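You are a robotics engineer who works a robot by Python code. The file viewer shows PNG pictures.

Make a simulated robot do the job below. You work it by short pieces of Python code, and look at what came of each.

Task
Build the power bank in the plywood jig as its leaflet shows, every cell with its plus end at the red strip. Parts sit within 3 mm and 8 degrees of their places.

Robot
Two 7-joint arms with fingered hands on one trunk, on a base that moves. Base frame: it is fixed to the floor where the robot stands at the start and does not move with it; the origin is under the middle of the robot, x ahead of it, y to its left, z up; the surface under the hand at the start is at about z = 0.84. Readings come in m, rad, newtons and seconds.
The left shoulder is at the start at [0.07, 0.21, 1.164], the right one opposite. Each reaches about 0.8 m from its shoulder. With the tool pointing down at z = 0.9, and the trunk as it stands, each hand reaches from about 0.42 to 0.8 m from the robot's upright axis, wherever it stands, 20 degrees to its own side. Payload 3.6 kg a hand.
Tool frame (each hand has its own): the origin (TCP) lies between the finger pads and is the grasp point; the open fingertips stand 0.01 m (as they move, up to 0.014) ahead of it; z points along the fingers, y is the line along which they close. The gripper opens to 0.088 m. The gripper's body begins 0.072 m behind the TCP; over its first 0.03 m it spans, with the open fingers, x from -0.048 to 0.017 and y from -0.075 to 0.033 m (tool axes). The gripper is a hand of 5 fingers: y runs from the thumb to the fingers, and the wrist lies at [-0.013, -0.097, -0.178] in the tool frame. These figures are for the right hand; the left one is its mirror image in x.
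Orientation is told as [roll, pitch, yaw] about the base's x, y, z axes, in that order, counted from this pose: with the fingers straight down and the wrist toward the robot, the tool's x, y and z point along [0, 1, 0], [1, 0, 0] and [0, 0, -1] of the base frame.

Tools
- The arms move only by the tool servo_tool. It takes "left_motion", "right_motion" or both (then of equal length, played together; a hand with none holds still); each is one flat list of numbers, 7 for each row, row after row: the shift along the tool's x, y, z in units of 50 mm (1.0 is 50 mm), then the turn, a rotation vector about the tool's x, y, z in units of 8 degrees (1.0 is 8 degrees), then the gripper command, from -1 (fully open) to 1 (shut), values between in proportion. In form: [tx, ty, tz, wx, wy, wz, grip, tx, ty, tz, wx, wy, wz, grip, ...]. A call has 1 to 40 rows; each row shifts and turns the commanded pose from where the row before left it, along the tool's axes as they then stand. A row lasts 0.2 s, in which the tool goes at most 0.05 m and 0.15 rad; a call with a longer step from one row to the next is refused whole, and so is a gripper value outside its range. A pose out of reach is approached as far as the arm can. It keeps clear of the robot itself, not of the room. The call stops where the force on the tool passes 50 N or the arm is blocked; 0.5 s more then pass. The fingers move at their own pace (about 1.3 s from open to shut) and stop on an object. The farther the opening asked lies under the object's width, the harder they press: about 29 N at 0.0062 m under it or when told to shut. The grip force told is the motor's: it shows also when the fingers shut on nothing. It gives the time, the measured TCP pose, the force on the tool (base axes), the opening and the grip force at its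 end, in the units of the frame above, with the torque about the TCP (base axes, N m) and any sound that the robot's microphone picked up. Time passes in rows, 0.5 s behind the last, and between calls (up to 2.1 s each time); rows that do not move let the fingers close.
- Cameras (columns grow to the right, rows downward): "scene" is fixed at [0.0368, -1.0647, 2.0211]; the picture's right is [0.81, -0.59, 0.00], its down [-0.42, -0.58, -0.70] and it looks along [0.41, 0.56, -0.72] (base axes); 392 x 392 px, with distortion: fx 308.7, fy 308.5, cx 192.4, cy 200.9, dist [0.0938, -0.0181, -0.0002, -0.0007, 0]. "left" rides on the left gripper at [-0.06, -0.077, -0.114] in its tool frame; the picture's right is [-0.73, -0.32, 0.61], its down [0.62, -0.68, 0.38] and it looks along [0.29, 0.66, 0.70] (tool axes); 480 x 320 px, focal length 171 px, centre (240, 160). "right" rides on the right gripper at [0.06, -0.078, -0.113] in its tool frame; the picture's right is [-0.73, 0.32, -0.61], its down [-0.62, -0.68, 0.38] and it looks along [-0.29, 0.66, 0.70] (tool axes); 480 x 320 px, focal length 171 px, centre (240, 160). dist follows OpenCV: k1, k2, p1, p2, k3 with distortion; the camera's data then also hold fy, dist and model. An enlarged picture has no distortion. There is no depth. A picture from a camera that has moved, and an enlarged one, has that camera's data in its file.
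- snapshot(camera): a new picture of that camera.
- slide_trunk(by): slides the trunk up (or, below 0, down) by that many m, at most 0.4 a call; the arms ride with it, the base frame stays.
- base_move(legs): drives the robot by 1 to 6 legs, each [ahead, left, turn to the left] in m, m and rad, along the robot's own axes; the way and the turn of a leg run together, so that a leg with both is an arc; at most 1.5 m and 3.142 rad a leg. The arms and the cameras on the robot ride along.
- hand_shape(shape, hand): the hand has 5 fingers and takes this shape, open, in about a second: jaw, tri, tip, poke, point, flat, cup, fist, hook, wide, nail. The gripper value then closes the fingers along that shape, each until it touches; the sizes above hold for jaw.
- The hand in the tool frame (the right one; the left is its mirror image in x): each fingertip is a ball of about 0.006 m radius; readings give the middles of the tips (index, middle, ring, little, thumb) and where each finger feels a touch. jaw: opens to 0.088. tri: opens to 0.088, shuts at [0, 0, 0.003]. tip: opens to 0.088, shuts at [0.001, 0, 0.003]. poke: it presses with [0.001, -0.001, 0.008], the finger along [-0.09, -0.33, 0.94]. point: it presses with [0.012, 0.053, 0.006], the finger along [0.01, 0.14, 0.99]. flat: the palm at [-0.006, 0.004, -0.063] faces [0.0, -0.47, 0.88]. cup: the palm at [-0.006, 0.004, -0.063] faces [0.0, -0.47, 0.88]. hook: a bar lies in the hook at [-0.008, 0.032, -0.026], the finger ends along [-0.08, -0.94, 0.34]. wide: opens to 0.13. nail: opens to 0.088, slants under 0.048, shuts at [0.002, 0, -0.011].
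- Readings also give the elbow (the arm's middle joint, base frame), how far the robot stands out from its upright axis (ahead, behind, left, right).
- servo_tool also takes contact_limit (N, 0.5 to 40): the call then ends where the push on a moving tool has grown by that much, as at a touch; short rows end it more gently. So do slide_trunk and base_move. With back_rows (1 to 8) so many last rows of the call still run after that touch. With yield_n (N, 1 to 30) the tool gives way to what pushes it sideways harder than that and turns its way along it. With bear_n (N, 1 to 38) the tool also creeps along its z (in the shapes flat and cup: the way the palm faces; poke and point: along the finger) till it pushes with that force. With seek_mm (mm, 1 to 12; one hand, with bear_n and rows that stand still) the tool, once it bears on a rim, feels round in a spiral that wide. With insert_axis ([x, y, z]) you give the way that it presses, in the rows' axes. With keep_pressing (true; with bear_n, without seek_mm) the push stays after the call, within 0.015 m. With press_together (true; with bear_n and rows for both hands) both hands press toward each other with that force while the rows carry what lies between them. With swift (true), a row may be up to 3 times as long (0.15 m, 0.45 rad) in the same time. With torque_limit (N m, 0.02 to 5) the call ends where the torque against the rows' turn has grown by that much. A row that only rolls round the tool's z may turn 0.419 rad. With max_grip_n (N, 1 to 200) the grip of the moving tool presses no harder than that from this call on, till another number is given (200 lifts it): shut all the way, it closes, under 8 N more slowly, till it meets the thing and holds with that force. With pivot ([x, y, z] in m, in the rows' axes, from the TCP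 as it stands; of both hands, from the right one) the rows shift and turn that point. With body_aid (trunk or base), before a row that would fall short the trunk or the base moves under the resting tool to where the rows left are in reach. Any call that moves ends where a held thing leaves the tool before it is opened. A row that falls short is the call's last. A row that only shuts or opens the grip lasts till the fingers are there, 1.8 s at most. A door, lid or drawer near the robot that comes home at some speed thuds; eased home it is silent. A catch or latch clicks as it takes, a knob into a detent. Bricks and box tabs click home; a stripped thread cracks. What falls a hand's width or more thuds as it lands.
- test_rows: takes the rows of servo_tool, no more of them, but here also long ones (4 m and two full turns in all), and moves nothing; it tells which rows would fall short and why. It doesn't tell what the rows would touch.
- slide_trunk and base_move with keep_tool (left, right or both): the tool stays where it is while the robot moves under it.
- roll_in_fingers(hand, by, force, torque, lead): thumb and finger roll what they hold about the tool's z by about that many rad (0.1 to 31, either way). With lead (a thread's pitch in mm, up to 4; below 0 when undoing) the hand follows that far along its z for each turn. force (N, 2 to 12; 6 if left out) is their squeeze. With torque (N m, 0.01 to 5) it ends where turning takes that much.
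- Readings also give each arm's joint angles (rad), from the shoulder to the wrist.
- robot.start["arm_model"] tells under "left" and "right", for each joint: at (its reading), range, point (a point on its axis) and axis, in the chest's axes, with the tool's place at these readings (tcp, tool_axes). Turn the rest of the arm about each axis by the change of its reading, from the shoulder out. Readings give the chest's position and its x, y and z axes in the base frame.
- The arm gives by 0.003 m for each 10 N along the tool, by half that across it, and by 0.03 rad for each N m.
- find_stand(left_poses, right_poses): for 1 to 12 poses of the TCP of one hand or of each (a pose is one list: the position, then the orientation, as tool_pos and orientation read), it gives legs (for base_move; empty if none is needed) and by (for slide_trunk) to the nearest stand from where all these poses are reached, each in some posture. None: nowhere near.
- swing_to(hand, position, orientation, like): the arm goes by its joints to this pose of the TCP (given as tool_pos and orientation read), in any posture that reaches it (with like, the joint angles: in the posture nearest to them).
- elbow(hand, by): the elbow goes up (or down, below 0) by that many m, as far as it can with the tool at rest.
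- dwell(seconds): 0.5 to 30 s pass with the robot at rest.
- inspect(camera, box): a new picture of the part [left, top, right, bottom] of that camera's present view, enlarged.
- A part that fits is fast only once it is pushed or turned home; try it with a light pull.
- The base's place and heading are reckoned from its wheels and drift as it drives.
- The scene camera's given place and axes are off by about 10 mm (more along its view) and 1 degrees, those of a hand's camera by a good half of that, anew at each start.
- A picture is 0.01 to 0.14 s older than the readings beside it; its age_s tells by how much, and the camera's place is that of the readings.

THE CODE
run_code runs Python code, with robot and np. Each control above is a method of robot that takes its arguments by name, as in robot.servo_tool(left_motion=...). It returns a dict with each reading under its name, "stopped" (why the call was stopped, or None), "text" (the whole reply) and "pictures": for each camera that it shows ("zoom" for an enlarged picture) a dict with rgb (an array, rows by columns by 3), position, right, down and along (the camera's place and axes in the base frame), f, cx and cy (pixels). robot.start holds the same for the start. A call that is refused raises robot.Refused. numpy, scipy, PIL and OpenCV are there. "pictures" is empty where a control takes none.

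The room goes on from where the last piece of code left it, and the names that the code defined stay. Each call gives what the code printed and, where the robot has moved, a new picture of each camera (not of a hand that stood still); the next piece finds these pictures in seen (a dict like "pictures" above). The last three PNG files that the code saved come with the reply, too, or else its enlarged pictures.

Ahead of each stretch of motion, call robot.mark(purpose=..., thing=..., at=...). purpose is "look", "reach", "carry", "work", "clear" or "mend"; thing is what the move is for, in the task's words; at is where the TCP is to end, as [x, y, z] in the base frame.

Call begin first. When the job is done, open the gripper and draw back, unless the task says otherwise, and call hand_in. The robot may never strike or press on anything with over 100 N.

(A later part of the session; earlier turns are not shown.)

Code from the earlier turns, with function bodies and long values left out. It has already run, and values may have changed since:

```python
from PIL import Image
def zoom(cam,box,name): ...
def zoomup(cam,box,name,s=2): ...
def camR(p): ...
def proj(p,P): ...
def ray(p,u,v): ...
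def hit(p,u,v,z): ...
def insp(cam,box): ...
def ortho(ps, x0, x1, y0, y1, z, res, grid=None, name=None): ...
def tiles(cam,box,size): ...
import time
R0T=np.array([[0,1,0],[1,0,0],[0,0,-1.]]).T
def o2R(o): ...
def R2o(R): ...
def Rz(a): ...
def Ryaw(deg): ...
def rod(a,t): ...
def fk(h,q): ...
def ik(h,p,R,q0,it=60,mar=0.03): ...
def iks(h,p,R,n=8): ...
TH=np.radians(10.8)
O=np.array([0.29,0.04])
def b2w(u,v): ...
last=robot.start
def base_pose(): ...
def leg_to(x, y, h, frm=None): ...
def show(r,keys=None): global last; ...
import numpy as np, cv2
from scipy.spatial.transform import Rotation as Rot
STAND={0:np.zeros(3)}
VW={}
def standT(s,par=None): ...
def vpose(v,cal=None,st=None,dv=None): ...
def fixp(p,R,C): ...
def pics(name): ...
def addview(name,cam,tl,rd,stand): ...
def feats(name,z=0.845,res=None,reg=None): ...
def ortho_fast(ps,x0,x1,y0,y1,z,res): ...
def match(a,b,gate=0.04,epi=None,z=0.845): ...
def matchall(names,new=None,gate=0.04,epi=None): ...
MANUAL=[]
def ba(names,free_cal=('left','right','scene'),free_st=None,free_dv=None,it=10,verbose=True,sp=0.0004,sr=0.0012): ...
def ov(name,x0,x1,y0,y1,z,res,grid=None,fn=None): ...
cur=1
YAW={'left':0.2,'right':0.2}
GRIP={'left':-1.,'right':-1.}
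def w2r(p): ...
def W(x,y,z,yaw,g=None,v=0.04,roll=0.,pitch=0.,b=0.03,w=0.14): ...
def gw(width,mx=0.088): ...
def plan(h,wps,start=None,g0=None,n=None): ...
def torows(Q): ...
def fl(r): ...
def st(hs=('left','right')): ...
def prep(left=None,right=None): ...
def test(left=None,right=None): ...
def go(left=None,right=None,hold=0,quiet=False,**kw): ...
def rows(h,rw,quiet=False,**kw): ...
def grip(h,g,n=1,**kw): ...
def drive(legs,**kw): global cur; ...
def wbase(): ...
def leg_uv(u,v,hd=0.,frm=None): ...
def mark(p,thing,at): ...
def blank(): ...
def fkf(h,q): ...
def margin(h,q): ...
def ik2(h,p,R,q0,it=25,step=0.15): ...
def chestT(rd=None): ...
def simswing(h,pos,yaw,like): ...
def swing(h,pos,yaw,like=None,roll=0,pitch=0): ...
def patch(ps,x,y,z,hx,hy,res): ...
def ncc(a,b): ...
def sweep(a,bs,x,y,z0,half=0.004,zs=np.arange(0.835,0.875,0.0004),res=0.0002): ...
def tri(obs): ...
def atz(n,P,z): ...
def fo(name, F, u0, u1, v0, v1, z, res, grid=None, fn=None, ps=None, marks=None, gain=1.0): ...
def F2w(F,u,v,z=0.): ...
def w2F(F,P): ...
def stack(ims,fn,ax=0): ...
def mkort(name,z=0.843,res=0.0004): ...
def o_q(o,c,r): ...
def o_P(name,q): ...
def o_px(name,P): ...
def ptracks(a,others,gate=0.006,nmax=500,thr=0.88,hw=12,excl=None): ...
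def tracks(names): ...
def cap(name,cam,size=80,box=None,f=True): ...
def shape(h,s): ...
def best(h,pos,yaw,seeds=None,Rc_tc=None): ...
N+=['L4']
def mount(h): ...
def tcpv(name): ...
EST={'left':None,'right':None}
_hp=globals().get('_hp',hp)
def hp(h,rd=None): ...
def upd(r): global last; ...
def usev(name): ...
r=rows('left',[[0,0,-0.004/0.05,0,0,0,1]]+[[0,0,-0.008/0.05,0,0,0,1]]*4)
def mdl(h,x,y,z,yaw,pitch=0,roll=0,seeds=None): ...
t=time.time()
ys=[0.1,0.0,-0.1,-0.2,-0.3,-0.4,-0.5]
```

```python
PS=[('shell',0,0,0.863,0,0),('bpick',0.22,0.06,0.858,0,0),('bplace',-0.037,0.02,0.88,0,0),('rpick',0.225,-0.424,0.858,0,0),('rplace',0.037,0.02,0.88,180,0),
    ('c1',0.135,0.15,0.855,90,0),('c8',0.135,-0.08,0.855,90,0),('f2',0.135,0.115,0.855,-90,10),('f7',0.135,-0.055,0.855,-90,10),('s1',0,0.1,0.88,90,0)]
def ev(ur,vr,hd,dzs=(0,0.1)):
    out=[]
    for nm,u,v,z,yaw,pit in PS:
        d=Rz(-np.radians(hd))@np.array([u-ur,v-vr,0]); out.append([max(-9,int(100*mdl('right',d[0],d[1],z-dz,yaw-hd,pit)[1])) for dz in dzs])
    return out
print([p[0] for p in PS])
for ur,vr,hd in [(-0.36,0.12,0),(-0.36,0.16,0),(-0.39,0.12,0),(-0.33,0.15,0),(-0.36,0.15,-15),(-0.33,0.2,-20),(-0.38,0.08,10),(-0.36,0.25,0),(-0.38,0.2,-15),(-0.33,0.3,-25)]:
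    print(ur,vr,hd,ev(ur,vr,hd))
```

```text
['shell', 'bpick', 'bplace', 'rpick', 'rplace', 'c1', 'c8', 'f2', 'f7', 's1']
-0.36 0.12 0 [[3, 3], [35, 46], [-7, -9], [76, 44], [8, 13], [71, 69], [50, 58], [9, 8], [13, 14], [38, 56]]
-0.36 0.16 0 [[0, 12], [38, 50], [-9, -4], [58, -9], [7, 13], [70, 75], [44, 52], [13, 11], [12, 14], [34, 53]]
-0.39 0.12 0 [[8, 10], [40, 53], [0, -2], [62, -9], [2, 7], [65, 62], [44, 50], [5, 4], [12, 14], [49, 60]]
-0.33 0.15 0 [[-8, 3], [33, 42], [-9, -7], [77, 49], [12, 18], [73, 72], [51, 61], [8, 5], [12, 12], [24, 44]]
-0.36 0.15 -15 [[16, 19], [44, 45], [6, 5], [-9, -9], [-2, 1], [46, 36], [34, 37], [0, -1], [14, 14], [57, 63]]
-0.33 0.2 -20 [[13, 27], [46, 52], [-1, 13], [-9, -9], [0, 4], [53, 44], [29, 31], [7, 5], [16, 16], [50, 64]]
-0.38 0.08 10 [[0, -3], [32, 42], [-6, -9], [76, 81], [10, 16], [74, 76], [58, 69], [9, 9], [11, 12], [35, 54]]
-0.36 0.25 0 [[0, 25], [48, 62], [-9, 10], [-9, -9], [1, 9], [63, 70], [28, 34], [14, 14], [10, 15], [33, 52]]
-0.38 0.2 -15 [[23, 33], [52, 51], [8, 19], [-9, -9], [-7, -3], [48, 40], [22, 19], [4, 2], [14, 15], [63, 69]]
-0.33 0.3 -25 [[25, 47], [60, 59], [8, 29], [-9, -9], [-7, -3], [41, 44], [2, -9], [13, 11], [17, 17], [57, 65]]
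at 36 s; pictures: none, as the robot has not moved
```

```python
src=r'''
CMD={'left':None,'right':None}
def x2r(x):
    return np.r_[w2r(x[:3]),x[3],x[4],x[5]-STAND[cur][2]]
def x2w(x):
    Rs,ts=standT(cur); return np.r_[Rs@x[:3]+ts,x[3],x[4],x[5]+STAND[cur][2]]
def hp(h,rd=None):
    if rd is None and EST[h] is not None: return EST[h].copy()
    if rd is None and CMD[h] is not None: return x2w(CMD[h])
    return _hp(h,rd)
def upd(r,lose=('left','right')):
    global last
    last={**last,**r}
    for h in YAW:
        EST[h]=None; YAW[h]=_hp(h)[5]
        if h in lose: CMD[h]=None
def st(hs=('left','right'),full=False):
    ex=[l for l in last['text'].split('\n') if ('sound' in l.lower() or 'heard' in l.lower() or ':' not in l or any(l.startswith(h+'_touch') or l.startswith(h+'_mean') for h in hs))]
    known=('time_s','left_','right_','trunk travel','robot x','stands out','chest ')
    ex+=[l for l in last['text'].split('\n') if not l.startswith(known) and l not in ex]
    print('stopped:',last.get('stopped'),'| t',last['time_s'],ex)
    for h in hs:
        x=_hp(h); print(' ',h,x[:3],np.round(np.degrees(x[3:]),2),'F',last[h+'_ft_force'],'T',last[h+'_wrist_torque'],'w',last[h+'_width'],'gf',last[h+'_finger_force'],'mrg %.2f'%margin(h,np.array(last[h+'_joint angles'])).min(),(last[h+'_joint angles'],last[h+'_elbow']) if full else '')
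def go(left=None,right=None,hold=0,quiet=False,**kw):
    Q=prep(left,right); RW={h:torows(q) for h,q in Q.items()}
    for h in RW:
        if hold: RW[h]=np.r_[RW[h],np.tile(np.r_[np.zeros(6),RW[h][-1,6]],(hold,1))]
    n=len(next(iter(RW.values())))
    for i in range(0,n,40):
        r=robot.servo_tool(**{h+'_motion':fl(RW[h][i:i+40]) for h in RW},**kw)
        for h in RW: YAW[h]=Q[h][min(i+40,len(Q[h])-1),5] if not r['stopped'] else YAW[h]; GRIP[h]=float(RW[h][min(i+40,n)-1,6])
        upd(r,list(RW))
        if r['stopped']: break
    if not r['stopped'] and not any(k in kw for k in('bear_n','yield_n','seek_mm')):
        for h in Q: CMD[h]=x2r(Q[h][-1,:6])
    if not quiet:
        st(list(Q))
        for h in Q: print('  err mm/deg',h,np.round((_hp(h)-Q[h][-1,:6])*[1e3,1e3,1e3,57.3,57.3,57.3],2))
    return r
def rows(h,rw,quiet=False,**kw):
    rw=np.atleast_2d(np.array(rw,float)); r=robot.servo_tool(**{h+'_motion':fl(rw)},**kw); GRIP[h]=float(rw[-1,6])
    still=np.abs(rw[:,:6]).max()==0 and not r['stopped'] and 'bear_n' not in kw
    e=EST[h]; upd(r,[] if still else [h])
    if still: EST[h]=e
    if not quiet: st([h])
    return r
def shape(h,s):
    r=robot.hand_shape(shape=s,hand=h); GRIP[h]=-1.; upd(r,[]); return r
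def swing(h,pos,yaw,like=None,roll=0,pitch=0):
    o=[float(np.radians(roll)),float(np.radians(pitch)),float((np.radians(yaw)-STAND[cur][2]+np.pi)%(2*np.pi)-np.pi)]
    kw={} if like is None else {'like':[float(a) for a in like]}
    r=robot.swing_to(hand=h,position=[float(a) for a in w2r(pos)],orientation=o,**kw); YAW[h]=np.radians(yaw); upd(r,[h]); st([h],True)
    if not r['stopped']: CMD[h]=x2r(np.r_[pos,np.radians([roll,pitch,yaw])])
    return r
def trunk(by):
    r=robot.slide_trunk(by=by); upd(r); st(); return r
def snap(cam,fn='a.png',s=2):
    a=robot.snapshot(camera=cam)['pictures'][cam]['rgb']; Image.fromarray(a).resize((a.shape[1]*s,a.shape[0]*s),Image.LANCZOS).save(fn)
def Wb(u,v,z,yaw=0,**k):
    p=b2w(u,v); return W(p[0],p[1],z,np.degrees(TH)+yaw,**k)
def w2b(P): return w2F((O[0],O[1],TH),P[:3])
'''
open('mv2_src.py','w').write(src); exec(src)
mark('carry','hold-down bar',np.r_[b2w(0.06,0.50),0.96])
go(left=[Wb(0.07,0.88,0.92,0,v=0.025),Wb(0.09,1.12,0.96,0,v=0.035)])
mark('carry','shell',[0.29,0.04,0.99])
r=drive([leg_uv(-0.42,0.22)])
cap('R7','right'); cap('L5','left'); snap('right','a.png'); snap('left','b.png')
```

```text
Traceback (most recent call last):
  File "code43", line 66, in <module>
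    go(left=[Wb(0.07,0.88,0.92,0,v=0.025),Wb(0.09,1.12,0.96,0,v=0.035)])
             ~~^^^^^^^^^^^^^^^^^^^^^^^^^^
TypeError: Wb() got multiple values for argument 'v'
at 36 s; pictures: none, as the robot has not moved
```

```python
def Wb(u_,v_,z,yaw=0,**k):
    p=b2w(u_,v_); return W(p[0],p[1],z,np.degrees(TH)+yaw,**k)
mark('carry','hold-down bar',np.r_[b2w(0.09,1.12),0.96])
go(left=[Wb(0.07,0.88,0.92,0,v=0.025),Wb(0.09,1.12,0.96,0,v=0.035)])
mark('carry','shell',[0.29,0.04,0.99])
r=drive([leg_uv(-0.42,0.22)])
cap('R7','right'); cap('L5','left'); snap('right','a.png'); snap('left','b.png')
```

```text
stopped: None | t 38.7 ['left_touch: [[0.001, 0.0052, -0.0065], -, -, -, [0.0011, -0.0084, -0.0046]]', "left joints allow a turn about the tool's z of: [2.269, -1.396]"]
  left [0.168  1.1578 0.9628] [ 0.17 -0.17 10.81] F [-0.8, -0.4, 0.3] T [0.0, 0.01, 0.04] w 0.0092 gf 4.8 mrg 0.27 
  err mm/deg left [-0.54  0.8   2.8   0.17 -0.17  0.01]
stopped: None | t 43.2 ['left_touch: [[0.0011, 0.0041, -0.006], -, -, -, [0.0012, -0.0103, -0.0046]]', 'right_touch: [[0.005, 0.0364, 0.0047], [-0.0093, 0.0361, 0.0036], [-0.023, 0.0346, 0.0006], -, [0.0008, -0.044, -0.0059]]']
  left [0.251  0.5312 0.9618] [-0.17 -0.23 11.9 ] F [-0.2, -0.1, -0.1] T [0.03, -0.01, 0.01] w 0.0082 gf 4.8 mrg 0.25 
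  right [ 0.3424 -0.0035  0.9997] [ 0.06 -0.11 12.02] F [0.5, -0.2, -0.5] T [-0.02, -0.02, -0.01] w 0.079 gf 14.4 mrg 0.26
at 43 s; pictures: scene, right, left, a.png, b.png
```

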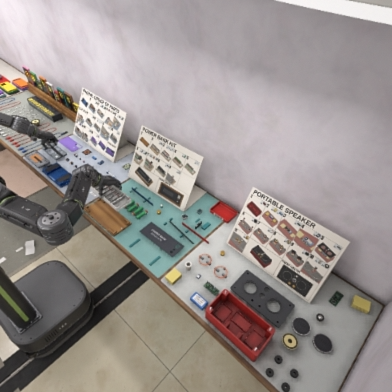

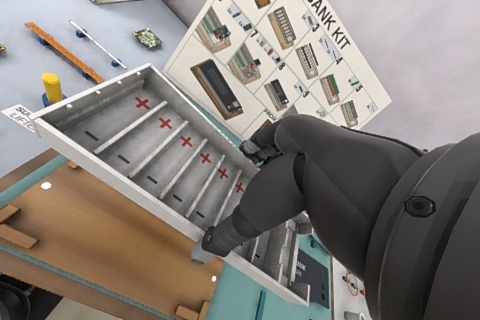

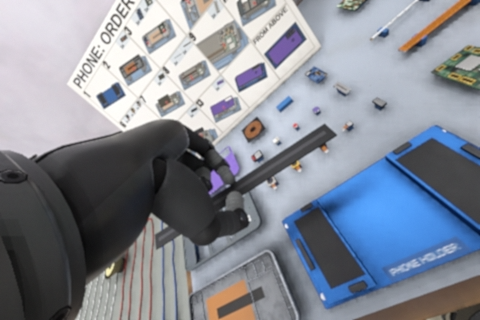

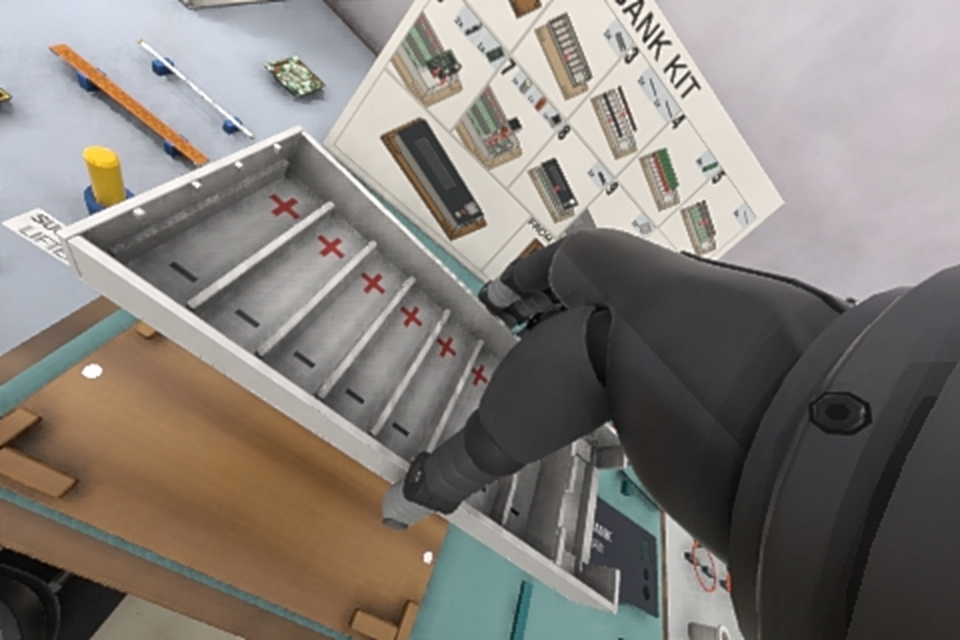

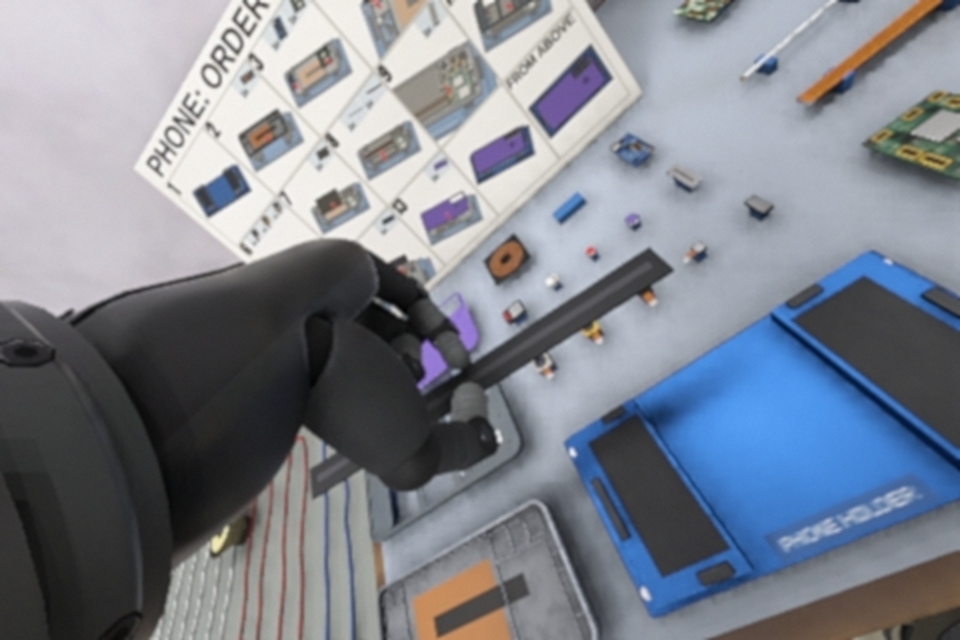

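```python
N+=['R7','L5']
t=time.time()
for n in ['R7','L5']: print(n,ptracks(n,N,gate=0.02))
X,tm,cnt=ba(N,it=8,verbose=1,c0=30,free_cal=(),free_st=[cur],free_dv=['R7','L5'])
for n in ['R7','L5']: mkort(n); print(n,ptracks(n,N,gate=0.005))
for n in ['R0','L0']: print(n,ptracks(n,N,gate=0.005))
X,tm,cnt=ba(N,it=6,verbose=1,c0=3); print(time.time()-t)
FJ=(O[0],O[1],TH)
stack([fo(n,FJ,-0.075,0.075,-0.17,0.15,0.850,0.0003,0.01) for n in ['R0','R7','S2']],'a.png',0)
```

```text
R7 (79, 157)
L5 (156, 312)
tracks 1343 obs 3749 median err mm 0.072
  3 [-10.97   4.93 -28.05] +- [0.51 0.73 1.13]
  good obs: {'L0': 334, 'R0': 258, 'L1': 527, 'R1': 485, 'L2': 138, 'R2': 442, 'S2': 379, 'R3': 283, 'R4': 151, 'L3': 135, 'L4': 29, 'R7': 85, 'L5': 161}
R7 (78, 100)
L5 (127, 161)
R0 (89, 140)
L0 (91, 156)
tracks 1227 obs 3299 median err mm 0.071
  left [ 2.97  0.32 -1.03 -5.23  3.7  -0.77] +- [2.11 1.41 2.39 1.74 1.34 1.45]
  right [  7.41   1.36   3.49 -11.63   3.08   7.25] +- [2.09 1.43 2.4  1.31 1.49 1.46]
  scene [ 3.9   6.62 -8.35 -7.9   6.96  0.71] +- [3.   3.18 3.3  1.09 1.67 1.51]
  1 [ -1.81   1.15 -10.87] +- [1.03 1.19 1.77]
  2 [  0.77   6.63 -18.97] +- [1.44 1.45 1.55]
  3 [-11.06   4.93 -28.18] +- [0.78 1.1  1.67]
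  good obs: {'L0': 214, 'R0': 201, 'L1': 485, 'R1': 425, 'L2': 138, 'R2': 426, 'S2': 226, 'R3': 279, 'R4': 152, 'L3': 137, 'L4': 29, 'R7': 138, 'L5': 138}
61.678733587265015
at 43 s; pictures: a.png
```

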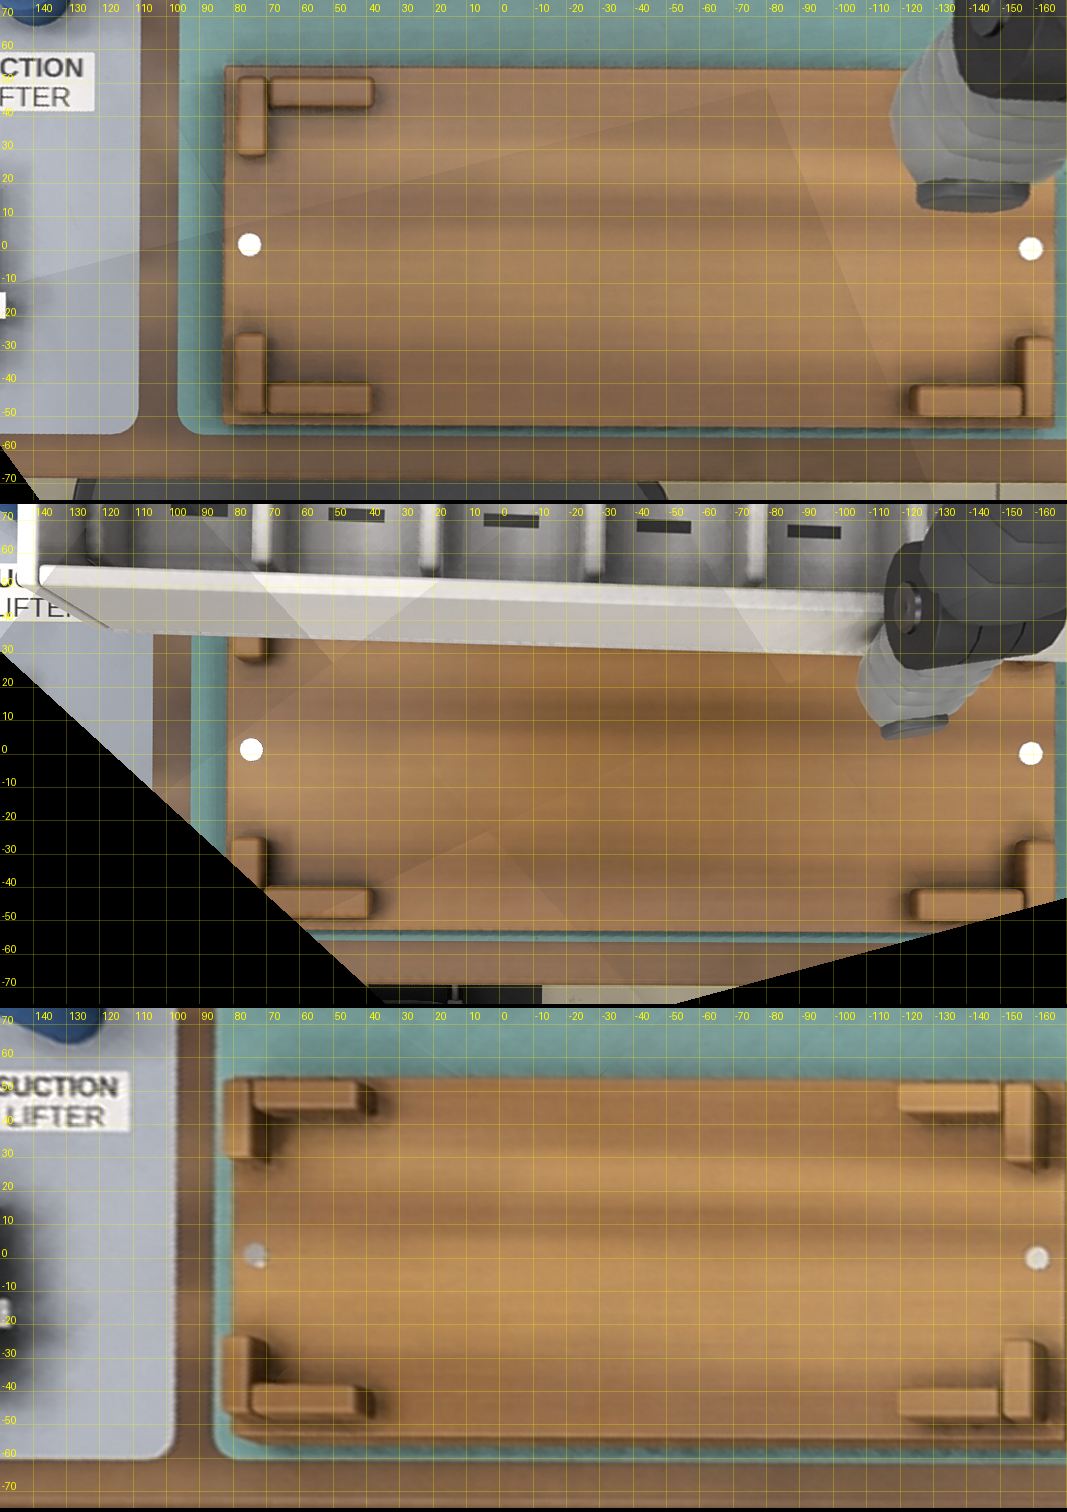

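```python
def qof(n,P):
    R,C=vpose(VW[n]); q=(np.array(P,float)-C)@R; return q/np.linalg.norm(q)
def triq(obs):
    return tri([(o[0],vpose(VW[o[0]])[1]+vpose(VW[o[0]])[0]@o[1]) for o in obs])
def blob(n,P,half=0.006,res=0.0001,ch=lambda a:a[...,2].astype(float)):
    a=ortho_fast(pics(n),P[0]-half,P[0]+half,P[1]-half,P[1]+half,P[2],res); g=cv2.GaussianBlur(ch(a),(0,0),2)
    m=(g>(g.max()+np.percentile(g,20))/2 if False else g>0.6*np.median(g[50:70,50:70])+0.4*np.percentile(g,20)).astype(np.uint8); k,lab,stt,cen=cv2.connectedComponentsWithStats(m); i=1+np.argmax(stt[1:,4])
    return np.array([P[0]+half-(cen[i,1]+.5)*res,P[1]+half-(cen[i,0]+.5)*res,P[2]])
SCR=[]
for v_ in (0.075,-0.160):
    P=F2w(FJ,0.001,v_,0.8487); t_=[(n,qof(n,blob(n,P)),0.001) for n in ['R0','R7','S2']]; SCR.append(t_); print(triq(t_))
MANUAL+=SCR
def jigF():
    a,b=triq(SCR[0])[0],triq(SCR[1])[0]; c=(a+b)/2; d=a-b
    return (c[0],c[1],np.arctan2(d[1],d[0])-np.pi/2),c[2]
FJ,zj=jigF(); print(FJ,np.degrees(FJ[2]),zj)
FS=(0.3463,0.909,np.radians(94.2))
print(sweep('R3',['R2','L1','R4'],0.2328,0.940,0.8625,0.003)); print(sweep('R3',['R2','L1','R4'],0.2915,0.9275,0.842,0.003))
stack([fo(n,FS,-0.048,0.048,-0.125,0.125,0.863,0.0002,0.01) for n in ['R3','R4','R2']],'a.png',0)
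```

```text
(array([0.2774, 0.1142, 0.848 ]), [0.09, 0.02, 0.07])
(array([ 0.3204, -0.1172,  0.8485]), [0.05, 0.09, 0.08])
(np.float64(0.2989228255827786), np.float64(-0.00152398298031816), np.float64(0.18355571624599398)) 10.516967846396374 0.8482556165146907
[('R2', array([0.2328, 0.9399, 0.8626]), 0.83), ('L1', array([0.2328, 0.9399, 0.8626]), 0.9), ('R4', array([0.2327, 0.9402, 0.8622]), 0.99)]
[('R2', array([0.2915, 0.9278, 0.8414]), 0.97), ('L1', array([0.2915, 0.9278, 0.8414]), 0.94), ('R4', array([0.2915, 0.9278, 0.8414]), 1.0)]
at 43 s; pictures: a.png
```

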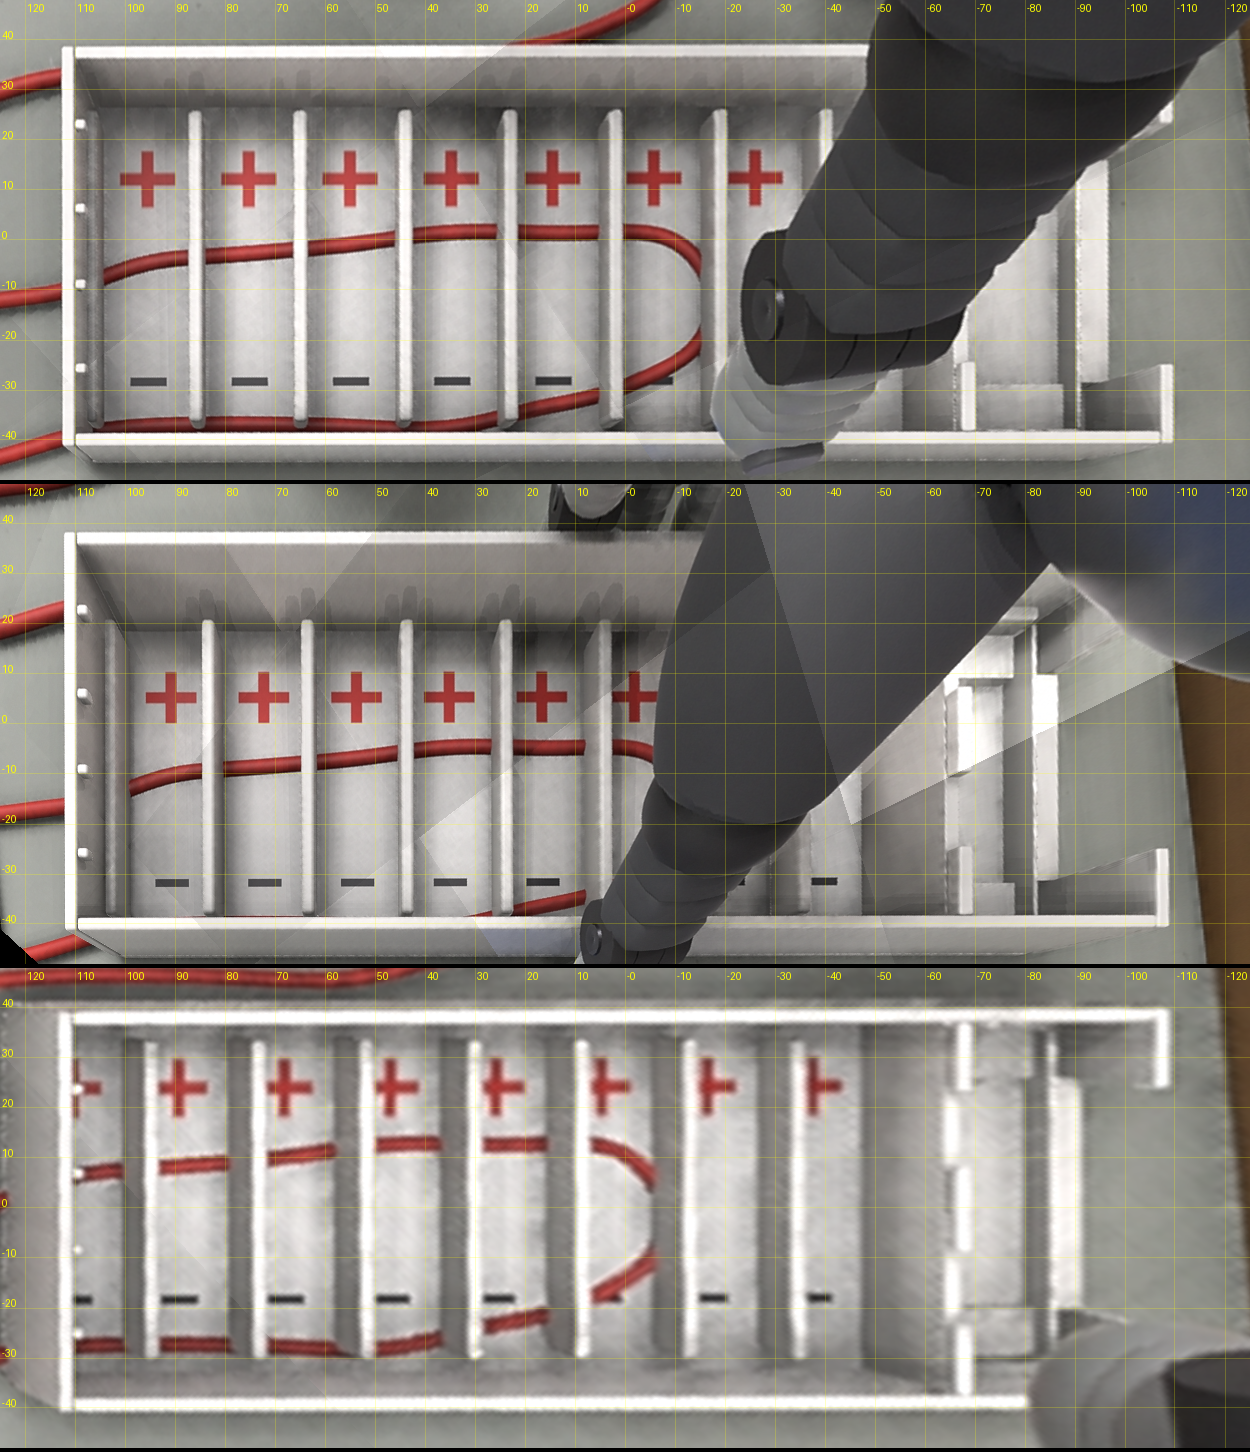

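```python
src=r'''
from scipy.optimize import least_squares
def T4(R,t):
    T=np.eye(4); T[:3,:3]=R; T[:3,3]=t; return T
def x2T(x): return T4(o2R(x[3:6]),x[:3])
def T2x(T,yaw0=None):
    o=R2o(T[:3,:3])
    if yaw0 is not None: o[2]+=2*np.pi*np.round((yaw0-o[2])/(2*np.pi))
    return np.r_[T[:3,3],o]
def FT(F,z): return T4(Rz(F[2]),[F[0],F[1],z])
def vT(n): return T4(*vpose(VW[n]))
def inv(T): return np.linalg.inv(T)
def opics(n,T):
    M=inv(T); return [fixp(p,M[:3,:3]@camR(p),M[:3,:3]@p['position']+M[:3,3]) for p in pics(n)]
def pmatch(pa,pb,P,half,gate,res=0.0002,bl=1.5):
    A=ortho_fast(pa,P[0]-half,P[0]+half,P[1]-half,P[1]+half,P[2],res); H2=half+gate
    B=ortho_fast(pb,P[0]-H2,P[0]+H2,P[1]-H2,P[1]+H2,P[2],res)
    S=cv2.matchTemplate(cv2.GaussianBlur(B,(0,0),bl),cv2.GaussianBlur(A,(0,0),bl),cv2.TM_CCOEFF_NORMED); i,j=np.unravel_index(S.argmax(),S.shape)
    if min(i,j)<1 or i>S.shape[0]-2 or j>S.shape[1]-2: return None,0
    di=0.5*(S[i-1,j]-S[i+1,j])/(S[i-1,j]+S[i+1,j]-2*S[i,j]-1e-9); dj=0.5*(S[i,j-1]-S[i,j+1])/(S[i,j-1]+S[i,j+1]-2*S[i,j]-1e-9)
    return np.array([P[0]-(i+di-(S.shape[0]-1)/2)*res,P[1]-(j+dj-(S.shape[1]-1)/2)*res,P[2]]),S[i,j]
def dT(x): return T4(Rot.from_rotvec(x[3:]).as_matrix(),x[:3])
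def pnp(T,obs,pr=(0.02,0.02,0.02,0.3,0.3,0.3),sg=0.0002):
    # obs: (model point, camera centre, world ray)
    def f(x):
        M=T@dT(x); e=[]
        for P,C,d in obs:
            w=M[:3,:3]@P+M[:3,3]-C; e+=list((w-d*(w@d))/sg)
        return np.r_[e,x/np.array(pr)]
    s=least_squares(f,np.zeros(6),loss='soft_l1',x_scale=[1e-3]*3+[1e-2]*3)
    return T@dT(s.x),np.round(np.linalg.norm(s.fun[:-6].reshape(-1,3),axis=1)*sg*1e3,2)
def reloc(ref,Tref,pts,new,T0,half=0.005,gates=(0.008,0.002),thr=0.75,pr=(0.02,0.02,0.02,0.3,0.3,0.3)):
    pa=opics(ref,Tref); T=T0
    for gt in gates:
        obs=[]; sc=[]
        for nv in ([new] if isinstance(new,str) else new):
            pb=opics(nv,T); C=vpose(VW[nv])[1]
            for P in pts:
                P=np.array(P,float); Q,s=pmatch(pa,pb,P,half,gt); sc.append(round(float(s),2))
                if s>thr:
                    d=T[:3,:3]@Q+T[:3,3]-C; obs.append((P,C,d/np.linalg.norm(d)))
        T,e=pnp(T,obs,pr)
    print('  scores',sc,'res',e); return T
def pT(T,nm=''): print(nm,np.round(T[:3,3]*1e3,1),'rpy',np.round(np.degrees(Rot.from_matrix(T[:3,:3]).as_euler('xyz')),2))
def oo(n,T,u0,u1,v0,v1,z,res,grid=None,fn=None,marks=None,gain=1.): return fo(n,(0,0,0),u0,u1,v0,v1,z,res,grid,fn,ps=opics(n,T),marks=marks,gain=gain)
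def WT(T,h,**k):
    x=T2x(T,YAW[h] if 'yaw0' not in k else np.radians(k.pop('yaw0'))); return W(x[0],x[1],x[2],np.degrees(x[5]),roll=np.degrees(x[3]),pitch=np.degrees(x[4]),**k)
def tr(x=0,y=0,z=0): return T4(np.eye(3),[x,y,z])
def rz(d): return T4(Rz(np.radians(d)),[0,0,0])
'''
open('obj_src.py','w').write(src); exec(src)
c=F2w(FS,-0.0011,0.0016); TS0=FT((c[0],c[1],FS[2]),0.8394)
TS_R4=inv(vT('R4'))@TS0; TS_R3=inv(vT('R3'))@TS0
stack([oo(n,TS0,-0.045,0.045,-0.115,0.115,0.002,0.0002,0.01) for n in ['R3','R4']]+[oo(n,TS0,-0.045,0.045,-0.115,0.115,0.0112,0.0002,0.01) for n in ['R3']],'a.png',0)
```

```text
at 43 s; pictures: a.png
```

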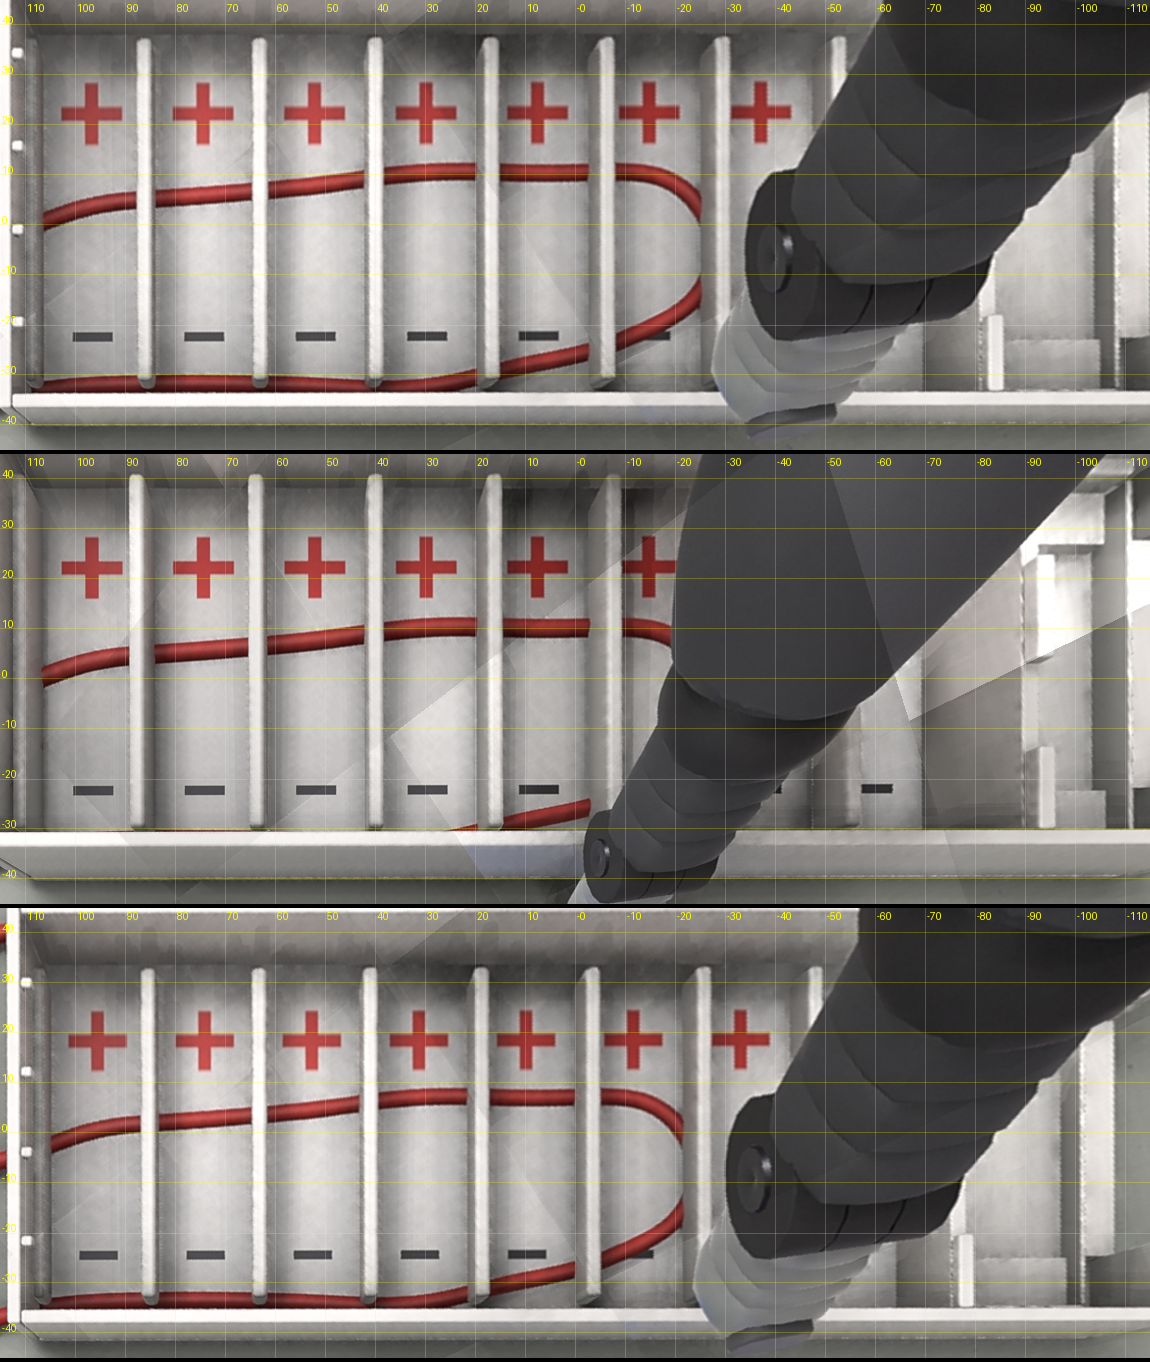

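```python
SLOT=[0.0967-0.0223*k for k in range(8)]
SP=[(0.0222,v_,0.002) for v_ in SLOT[:5]]+[(-0.0223,v_,0.002) for v_ in SLOT[:5]]+[(-0.0223,SLOT[7],0.002),(0.0385,0.1095,0.023),(-0.0385,0.1095,0.023),(-0.0385,-0.1095,0.023),(-0.025,-0.1095,0.023),(-0.025,-0.069,0.023)]
TS=reloc('R4',vT('R4')@TS_R4,SP,'R7',vT('R7')@TS_R4,half=0.007)
TJ=FT(FJ,zj); usev('R7'); Tt=x2T(hp('right'))
pT(inv(TJ)@TS,'shell in jig'); G=inv(Tt)@TS; pT(inv(T4(R0T,[0,0,0])@np.eye(4))@T4(R0T,[0,0,0])@T4(R0T,[0,0,0])@G,'shell in hand (level axes)')
oo('R7',TS,-0.045,0.045,-0.115,0.115,0.023,0.0002,0.01,'a.png')
print('TCP for seated shell',T2x(TJ@inv(G)))
```

```text
scores [0.9, 0.96, 0.94, 0.96, 0.94, 0.79, 0.95, 0.9, 0.94, 0.68, 0.64, 0.93, 0.55, 0.78, 0.92, 0.9] res [0.06 0.02 0.02 0.01 0.02 0.13 0.1  0.04 0.12 0.08 0.05 0.05 0.18]
tcp from view [ 0.342  -0.0087  0.9983] [-0.02 -0.1  11.47] vs reading mm/deg [ 0.41 -1.14 -1.37 -0.08  0.01 -0.03]
shell in jig [ 36.7 -13.9 134.5] rpy [ 2.44 -0.66 -1.06]
shell in hand (level axes) [ -4.3   1.  -15.6] rpy [ 2.46 -0.56 -2.01]
TCP for seated shell [ 0.3034 -0.0009  0.8638 -0.0426  0.0113  0.2183]
at 43 s; pictures: a.png
```

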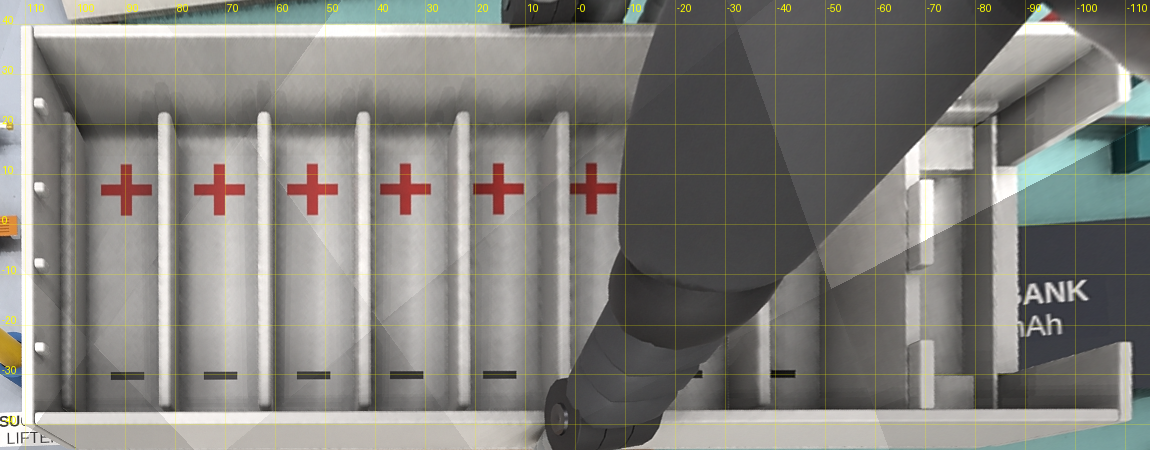

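```python
def loc(name,cam,refs=None,gate=0.006,use=True,z=0.843):
    cap(name,cam,f=False); mkort(name,z)
    if name not in N: N.append(name)
    k=ptracks(name,refs or N,gate=gate)
    X,tm,cnt=ba(N,it=5,verbose=0,c0=6,free_cal=(),free_st=[],free_dv=[name])
    print(name,'tracks',k,'dv',np.round(VW[name]['dv']*1e3,2))
    if use:
        x=tcpv(name); c=x2w(CMD[cam]) if CMD[cam] is not None else _hp(cam)
        print('  view-cmd mm/deg',np.round((x-c)*[1e3,1e3,1e3,57.3,57.3,57.3],2),' view-read',np.round((x-_hp(cam))*[1e3,1e3,1e3,57.3,57.3,57.3],2))
        return x
mark('carry','shell',T2x(TJ@inv(G)))
go(right=[WT(TJ@tr(0,0,0.05)@inv(G),'right',v=0.03),WT(TJ@tr(0,0,0.013)@inv(G),'right',v=0.015)],hold=2)
x=loc('R8','right')
G0=inv(vT('R7'))@TS
TS=reloc('R4',vT('R4')@TS_R4,SP,'R8',vT('R8')@G0,half=0.007,gates=(0.003,0.002)); pT(inv(TJ)@TS,'shell in jig')
snap('right'); 
oo('R8',TJ,-0.07,0.07,-0.14,0.14,0.0,0.0002,0.01,'b.png',marks=[[(0,0.1177)],[(0,-0.1177)]]);
```

```text
stopped: None | t 46.2 ['right_mean force: [0.2, 0.09, -0.81]', 'right_touch: [[0.0052, 0.0358, 0.004], [-0.01, 0.0361, 0.0039], [-0.0234, 0.0351, -0.0002], -, [0.0024, -0.0441, -0.0061]]', "right joints allow a turn about the tool's z of: [1.571, -3.142]"]
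  right [ 0.303  -0.003   0.8793] [-2.52  0.23 12.42] F [1.0, 1.2, -1.1] T [0.02, -0.01, 0.03] w 0.0774 gf 13.9 mrg 0.20 
  err mm/deg right [-0.42 -2.05  2.45 -0.08 -0.42 -0.08]
R8 tracks (15, 29) dv [ 0.52 -0.48 -0.74  1.29  0.14 -2.28]
  view-cmd mm/deg [ 0.19 -2.05  0.55 -0.11 -0.41 -0.12]  view-read [ 0.61  0.   -1.9  -0.03  0.01 -0.03]
  scores [0.88, 0.97, 0.96, 0.95, 0.95, 0.87, 0.96, 0.96, 0.97, 0.66, 0.68, 0.8, 0.78, 0.73, 0.45, 0.95] res [0.04 0.03 0.01 0.01 0.04 0.19 0.04 0.06 0.04 0.14 0.04 0.04]
shell in jig [ 0.1 -2.3 13. ] rpy [-0.65 -0.61 -0.5 ]
at 46 s; pictures: scene, right, a.png, b.png
```

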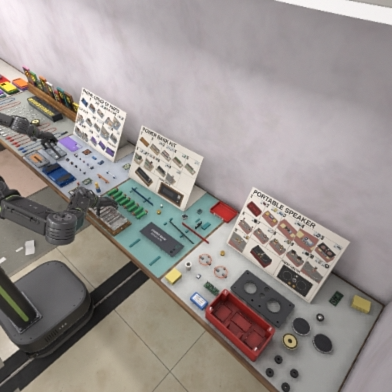

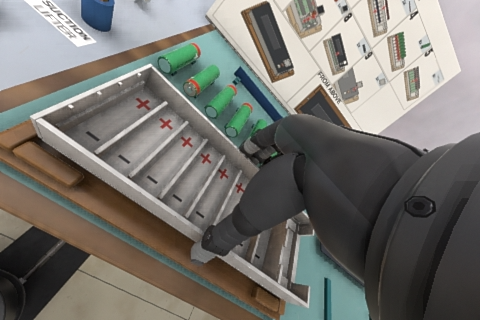

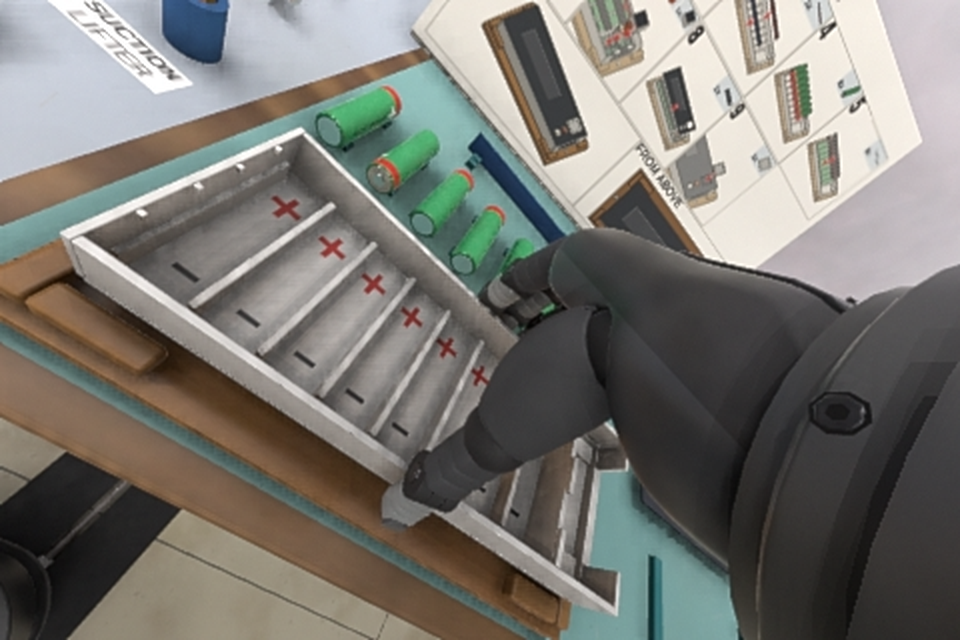

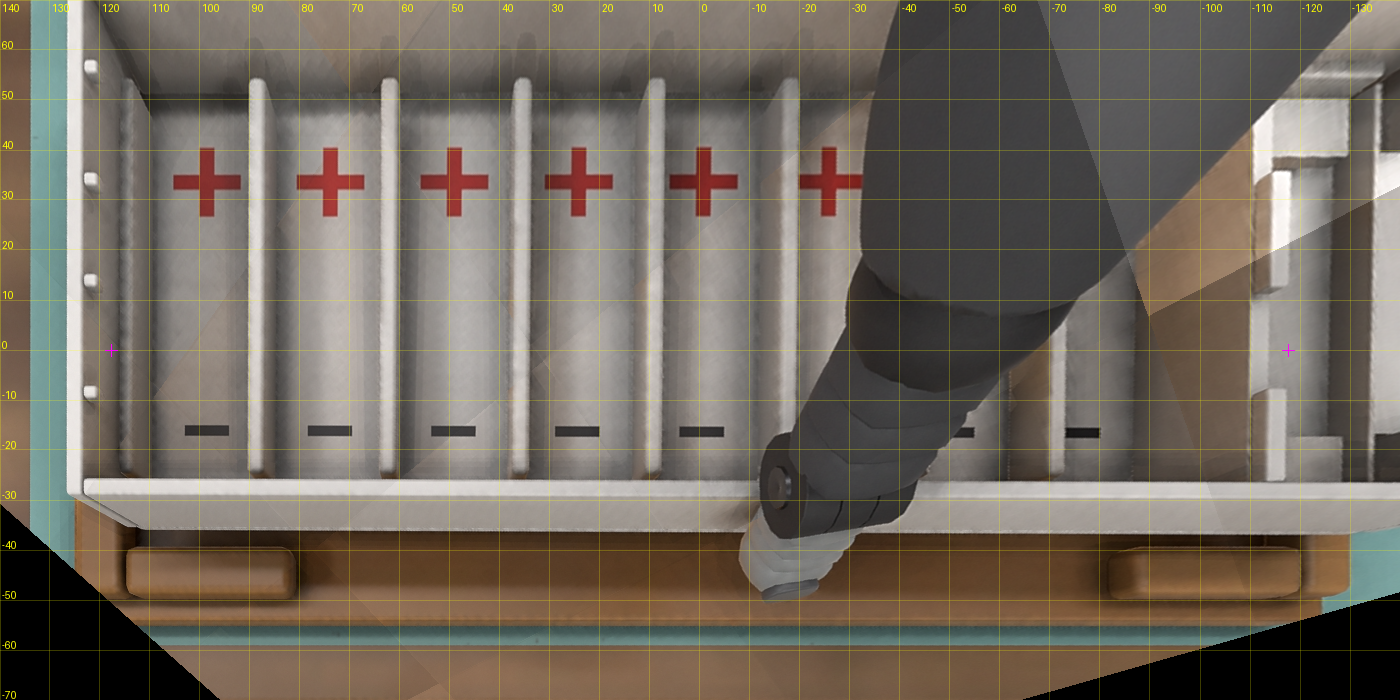

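```python
EST['right']=x; G=inv(x2T(x))@TS
r=go(right=[WT(TJ@tr(0,0,0.009)@inv(G),'right',v=0.006,b=0.001),WT(TJ@tr(0,0,-0.002)@inv(G),'right',v=0.003)],contact_limit=4)
x=loc('R9','right')
TS=reloc('R4',vT('R4')@TS_R4,SP,'R9',vT('R9')@G0,half=0.007,gates=(0.003,0.002)); pT(inv(TJ)@TS,'shell in jig')
snap('right')
```

```text
stopped: stopped in row 6 (right hand): the force on the tool changed by as much as was asked; the commanded pose now lies on the row's line, as far along as the tool got | t 47.9 ['right_touch: [[0.0042, 0.0354, 0.0039], [-0.0099, 0.0362, 0.0049], [-0.0228, 0.0352, -0.0007], -, [0.0009, -0.0437, -0.0061]]', "right joints allow a turn about the tool's z of: [1.571, -3.316]", "stopped in row 6 (right hand): the force on the tool changed by as much as was asked; the commanded pose now lies on the row's line, as far along as the tool got"]
  right [0.3027 0.0002 0.8685] [-2.01  0.4  12.77] F [0.6, 0.2, -1.1] T [0.01, -0.01, -0.08] w 0.0774 gf 14.1 mrg 0.22 
  err mm/deg right [-0.63  1.1   6.1  -0.13 -0.42 -0.13]
R9 tracks (72, 99) dv [ 0.86 -0.06 -1.14  0.6   0.09 -0.57]
  view-cmd mm/deg [-0.3  -0.73 -0.15  0.    0.18 -0.01]  view-read [-0.3  -0.73 -0.15  0.    0.18 -0.01]
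  scores [0.89, 0.95, 0.97, 0.95, 0.95, 0.83, 0.96, 0.85, 0.96, 0.66, 0.69, 0.95, 0.77, 0.74, 0.41, 0.95] res [0.02 0.03 0.02 0.02 0.02 0.15 0.05 0.08 0.06 0.04 0.08 0.01]
shell in jig [-0.9 -0.1  3.9] rpy [-0.85 -0.26 -0.04]
at 48 s; pictures: scene, right, a.png
```

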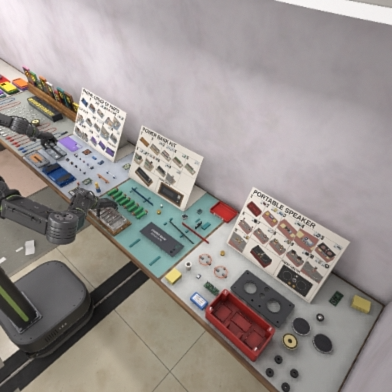

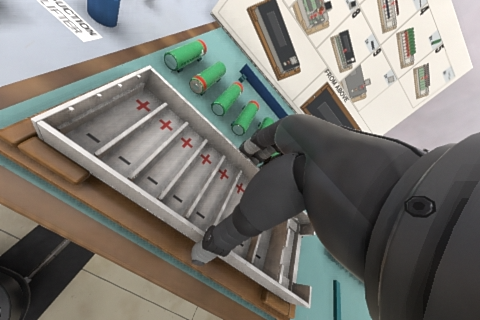

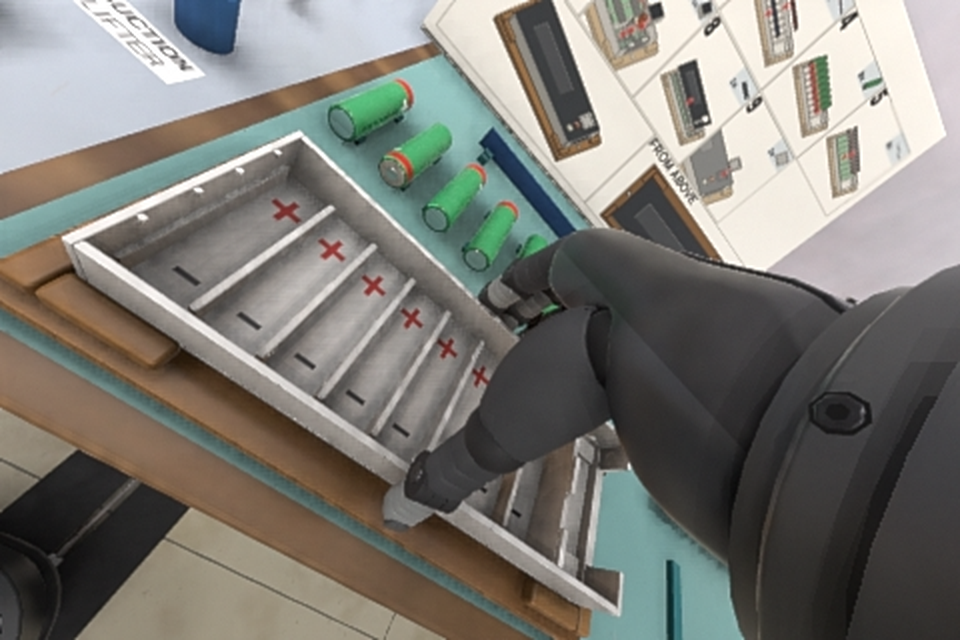

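```python
EST['right']=x; G=inv(x2T(x))@TS
r=go(right=[WT(TJ@tr(0,0,0.003)@inv(G),'right',v=0.002,b=0.0005),WT(TJ@tr(0,0,-0.003)@inv(G),'right',v=0.002)],contact_limit=5)
x=loc('R10','right')
TS=reloc('R4',vT('R4')@TS_R4,SP,'R10',vT('R10')@G0,half=0.007,gates=(0.003,0.002)); pT(inv(TJ)@TS,'shell in jig')
snap('right')
```

```text
stopped: stopped in row 6 (right hand): the force on the tool changed by as much as was asked; the commanded pose now lies on the row's line, as far along as the tool got | t 49.7 ['right_touch: [[0.0052, 0.0363, 0.0039], [-0.0088, 0.0352, 0.0041], [-0.0235, 0.0352, 0.0013], -, [0.0008, -0.0451, -0.0057]]', 'heard: snap', "right joints allow a turn about the tool's z of: [1.745, -0.698]", "stopped in row 6 (right hand): the force on the tool changed by as much as was asked; the commanded pose now lies on the row's line, as far along as the tool got"]
  right [ 0.3028 -0.0001  0.8665] [-1.26  0.92 12.94] F [0.0, 0.2, -1.0] T [-0.03, -0.04, -0.09] w 0.0775 gf 14.2 mrg 0.23 
  err mm/deg right [-0.51  0.41  5.09 -0.12  0.11  0.13]
R10 tracks (132, 229) dv [-0.36 -0.13 -1.26 -2.85  4.82 -1.02]
  view-cmd mm/deg [ 0.34  0.   -1.37 -0.06  0.43 -0.07]  view-read [ 0.34  0.   -1.37 -0.06  0.43 -0.07]
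  scores [0.89, 0.96, 0.96, 0.96, 0.95, 0.85, 0.96, 0.95, 0.96, 0.66, 0.69, 0.94, 0.77, 0.71, 0.44, 0.95] res [0.02 0.04 0.04 0.   0.02 0.18 0.03 0.05 0.02 0.05 0.1  0.02]
shell in jig [-0.5  0.6  0.4] rpy [-0.07  0.35 -0.16]
at 50 s; pictures: scene, right, a.png
```

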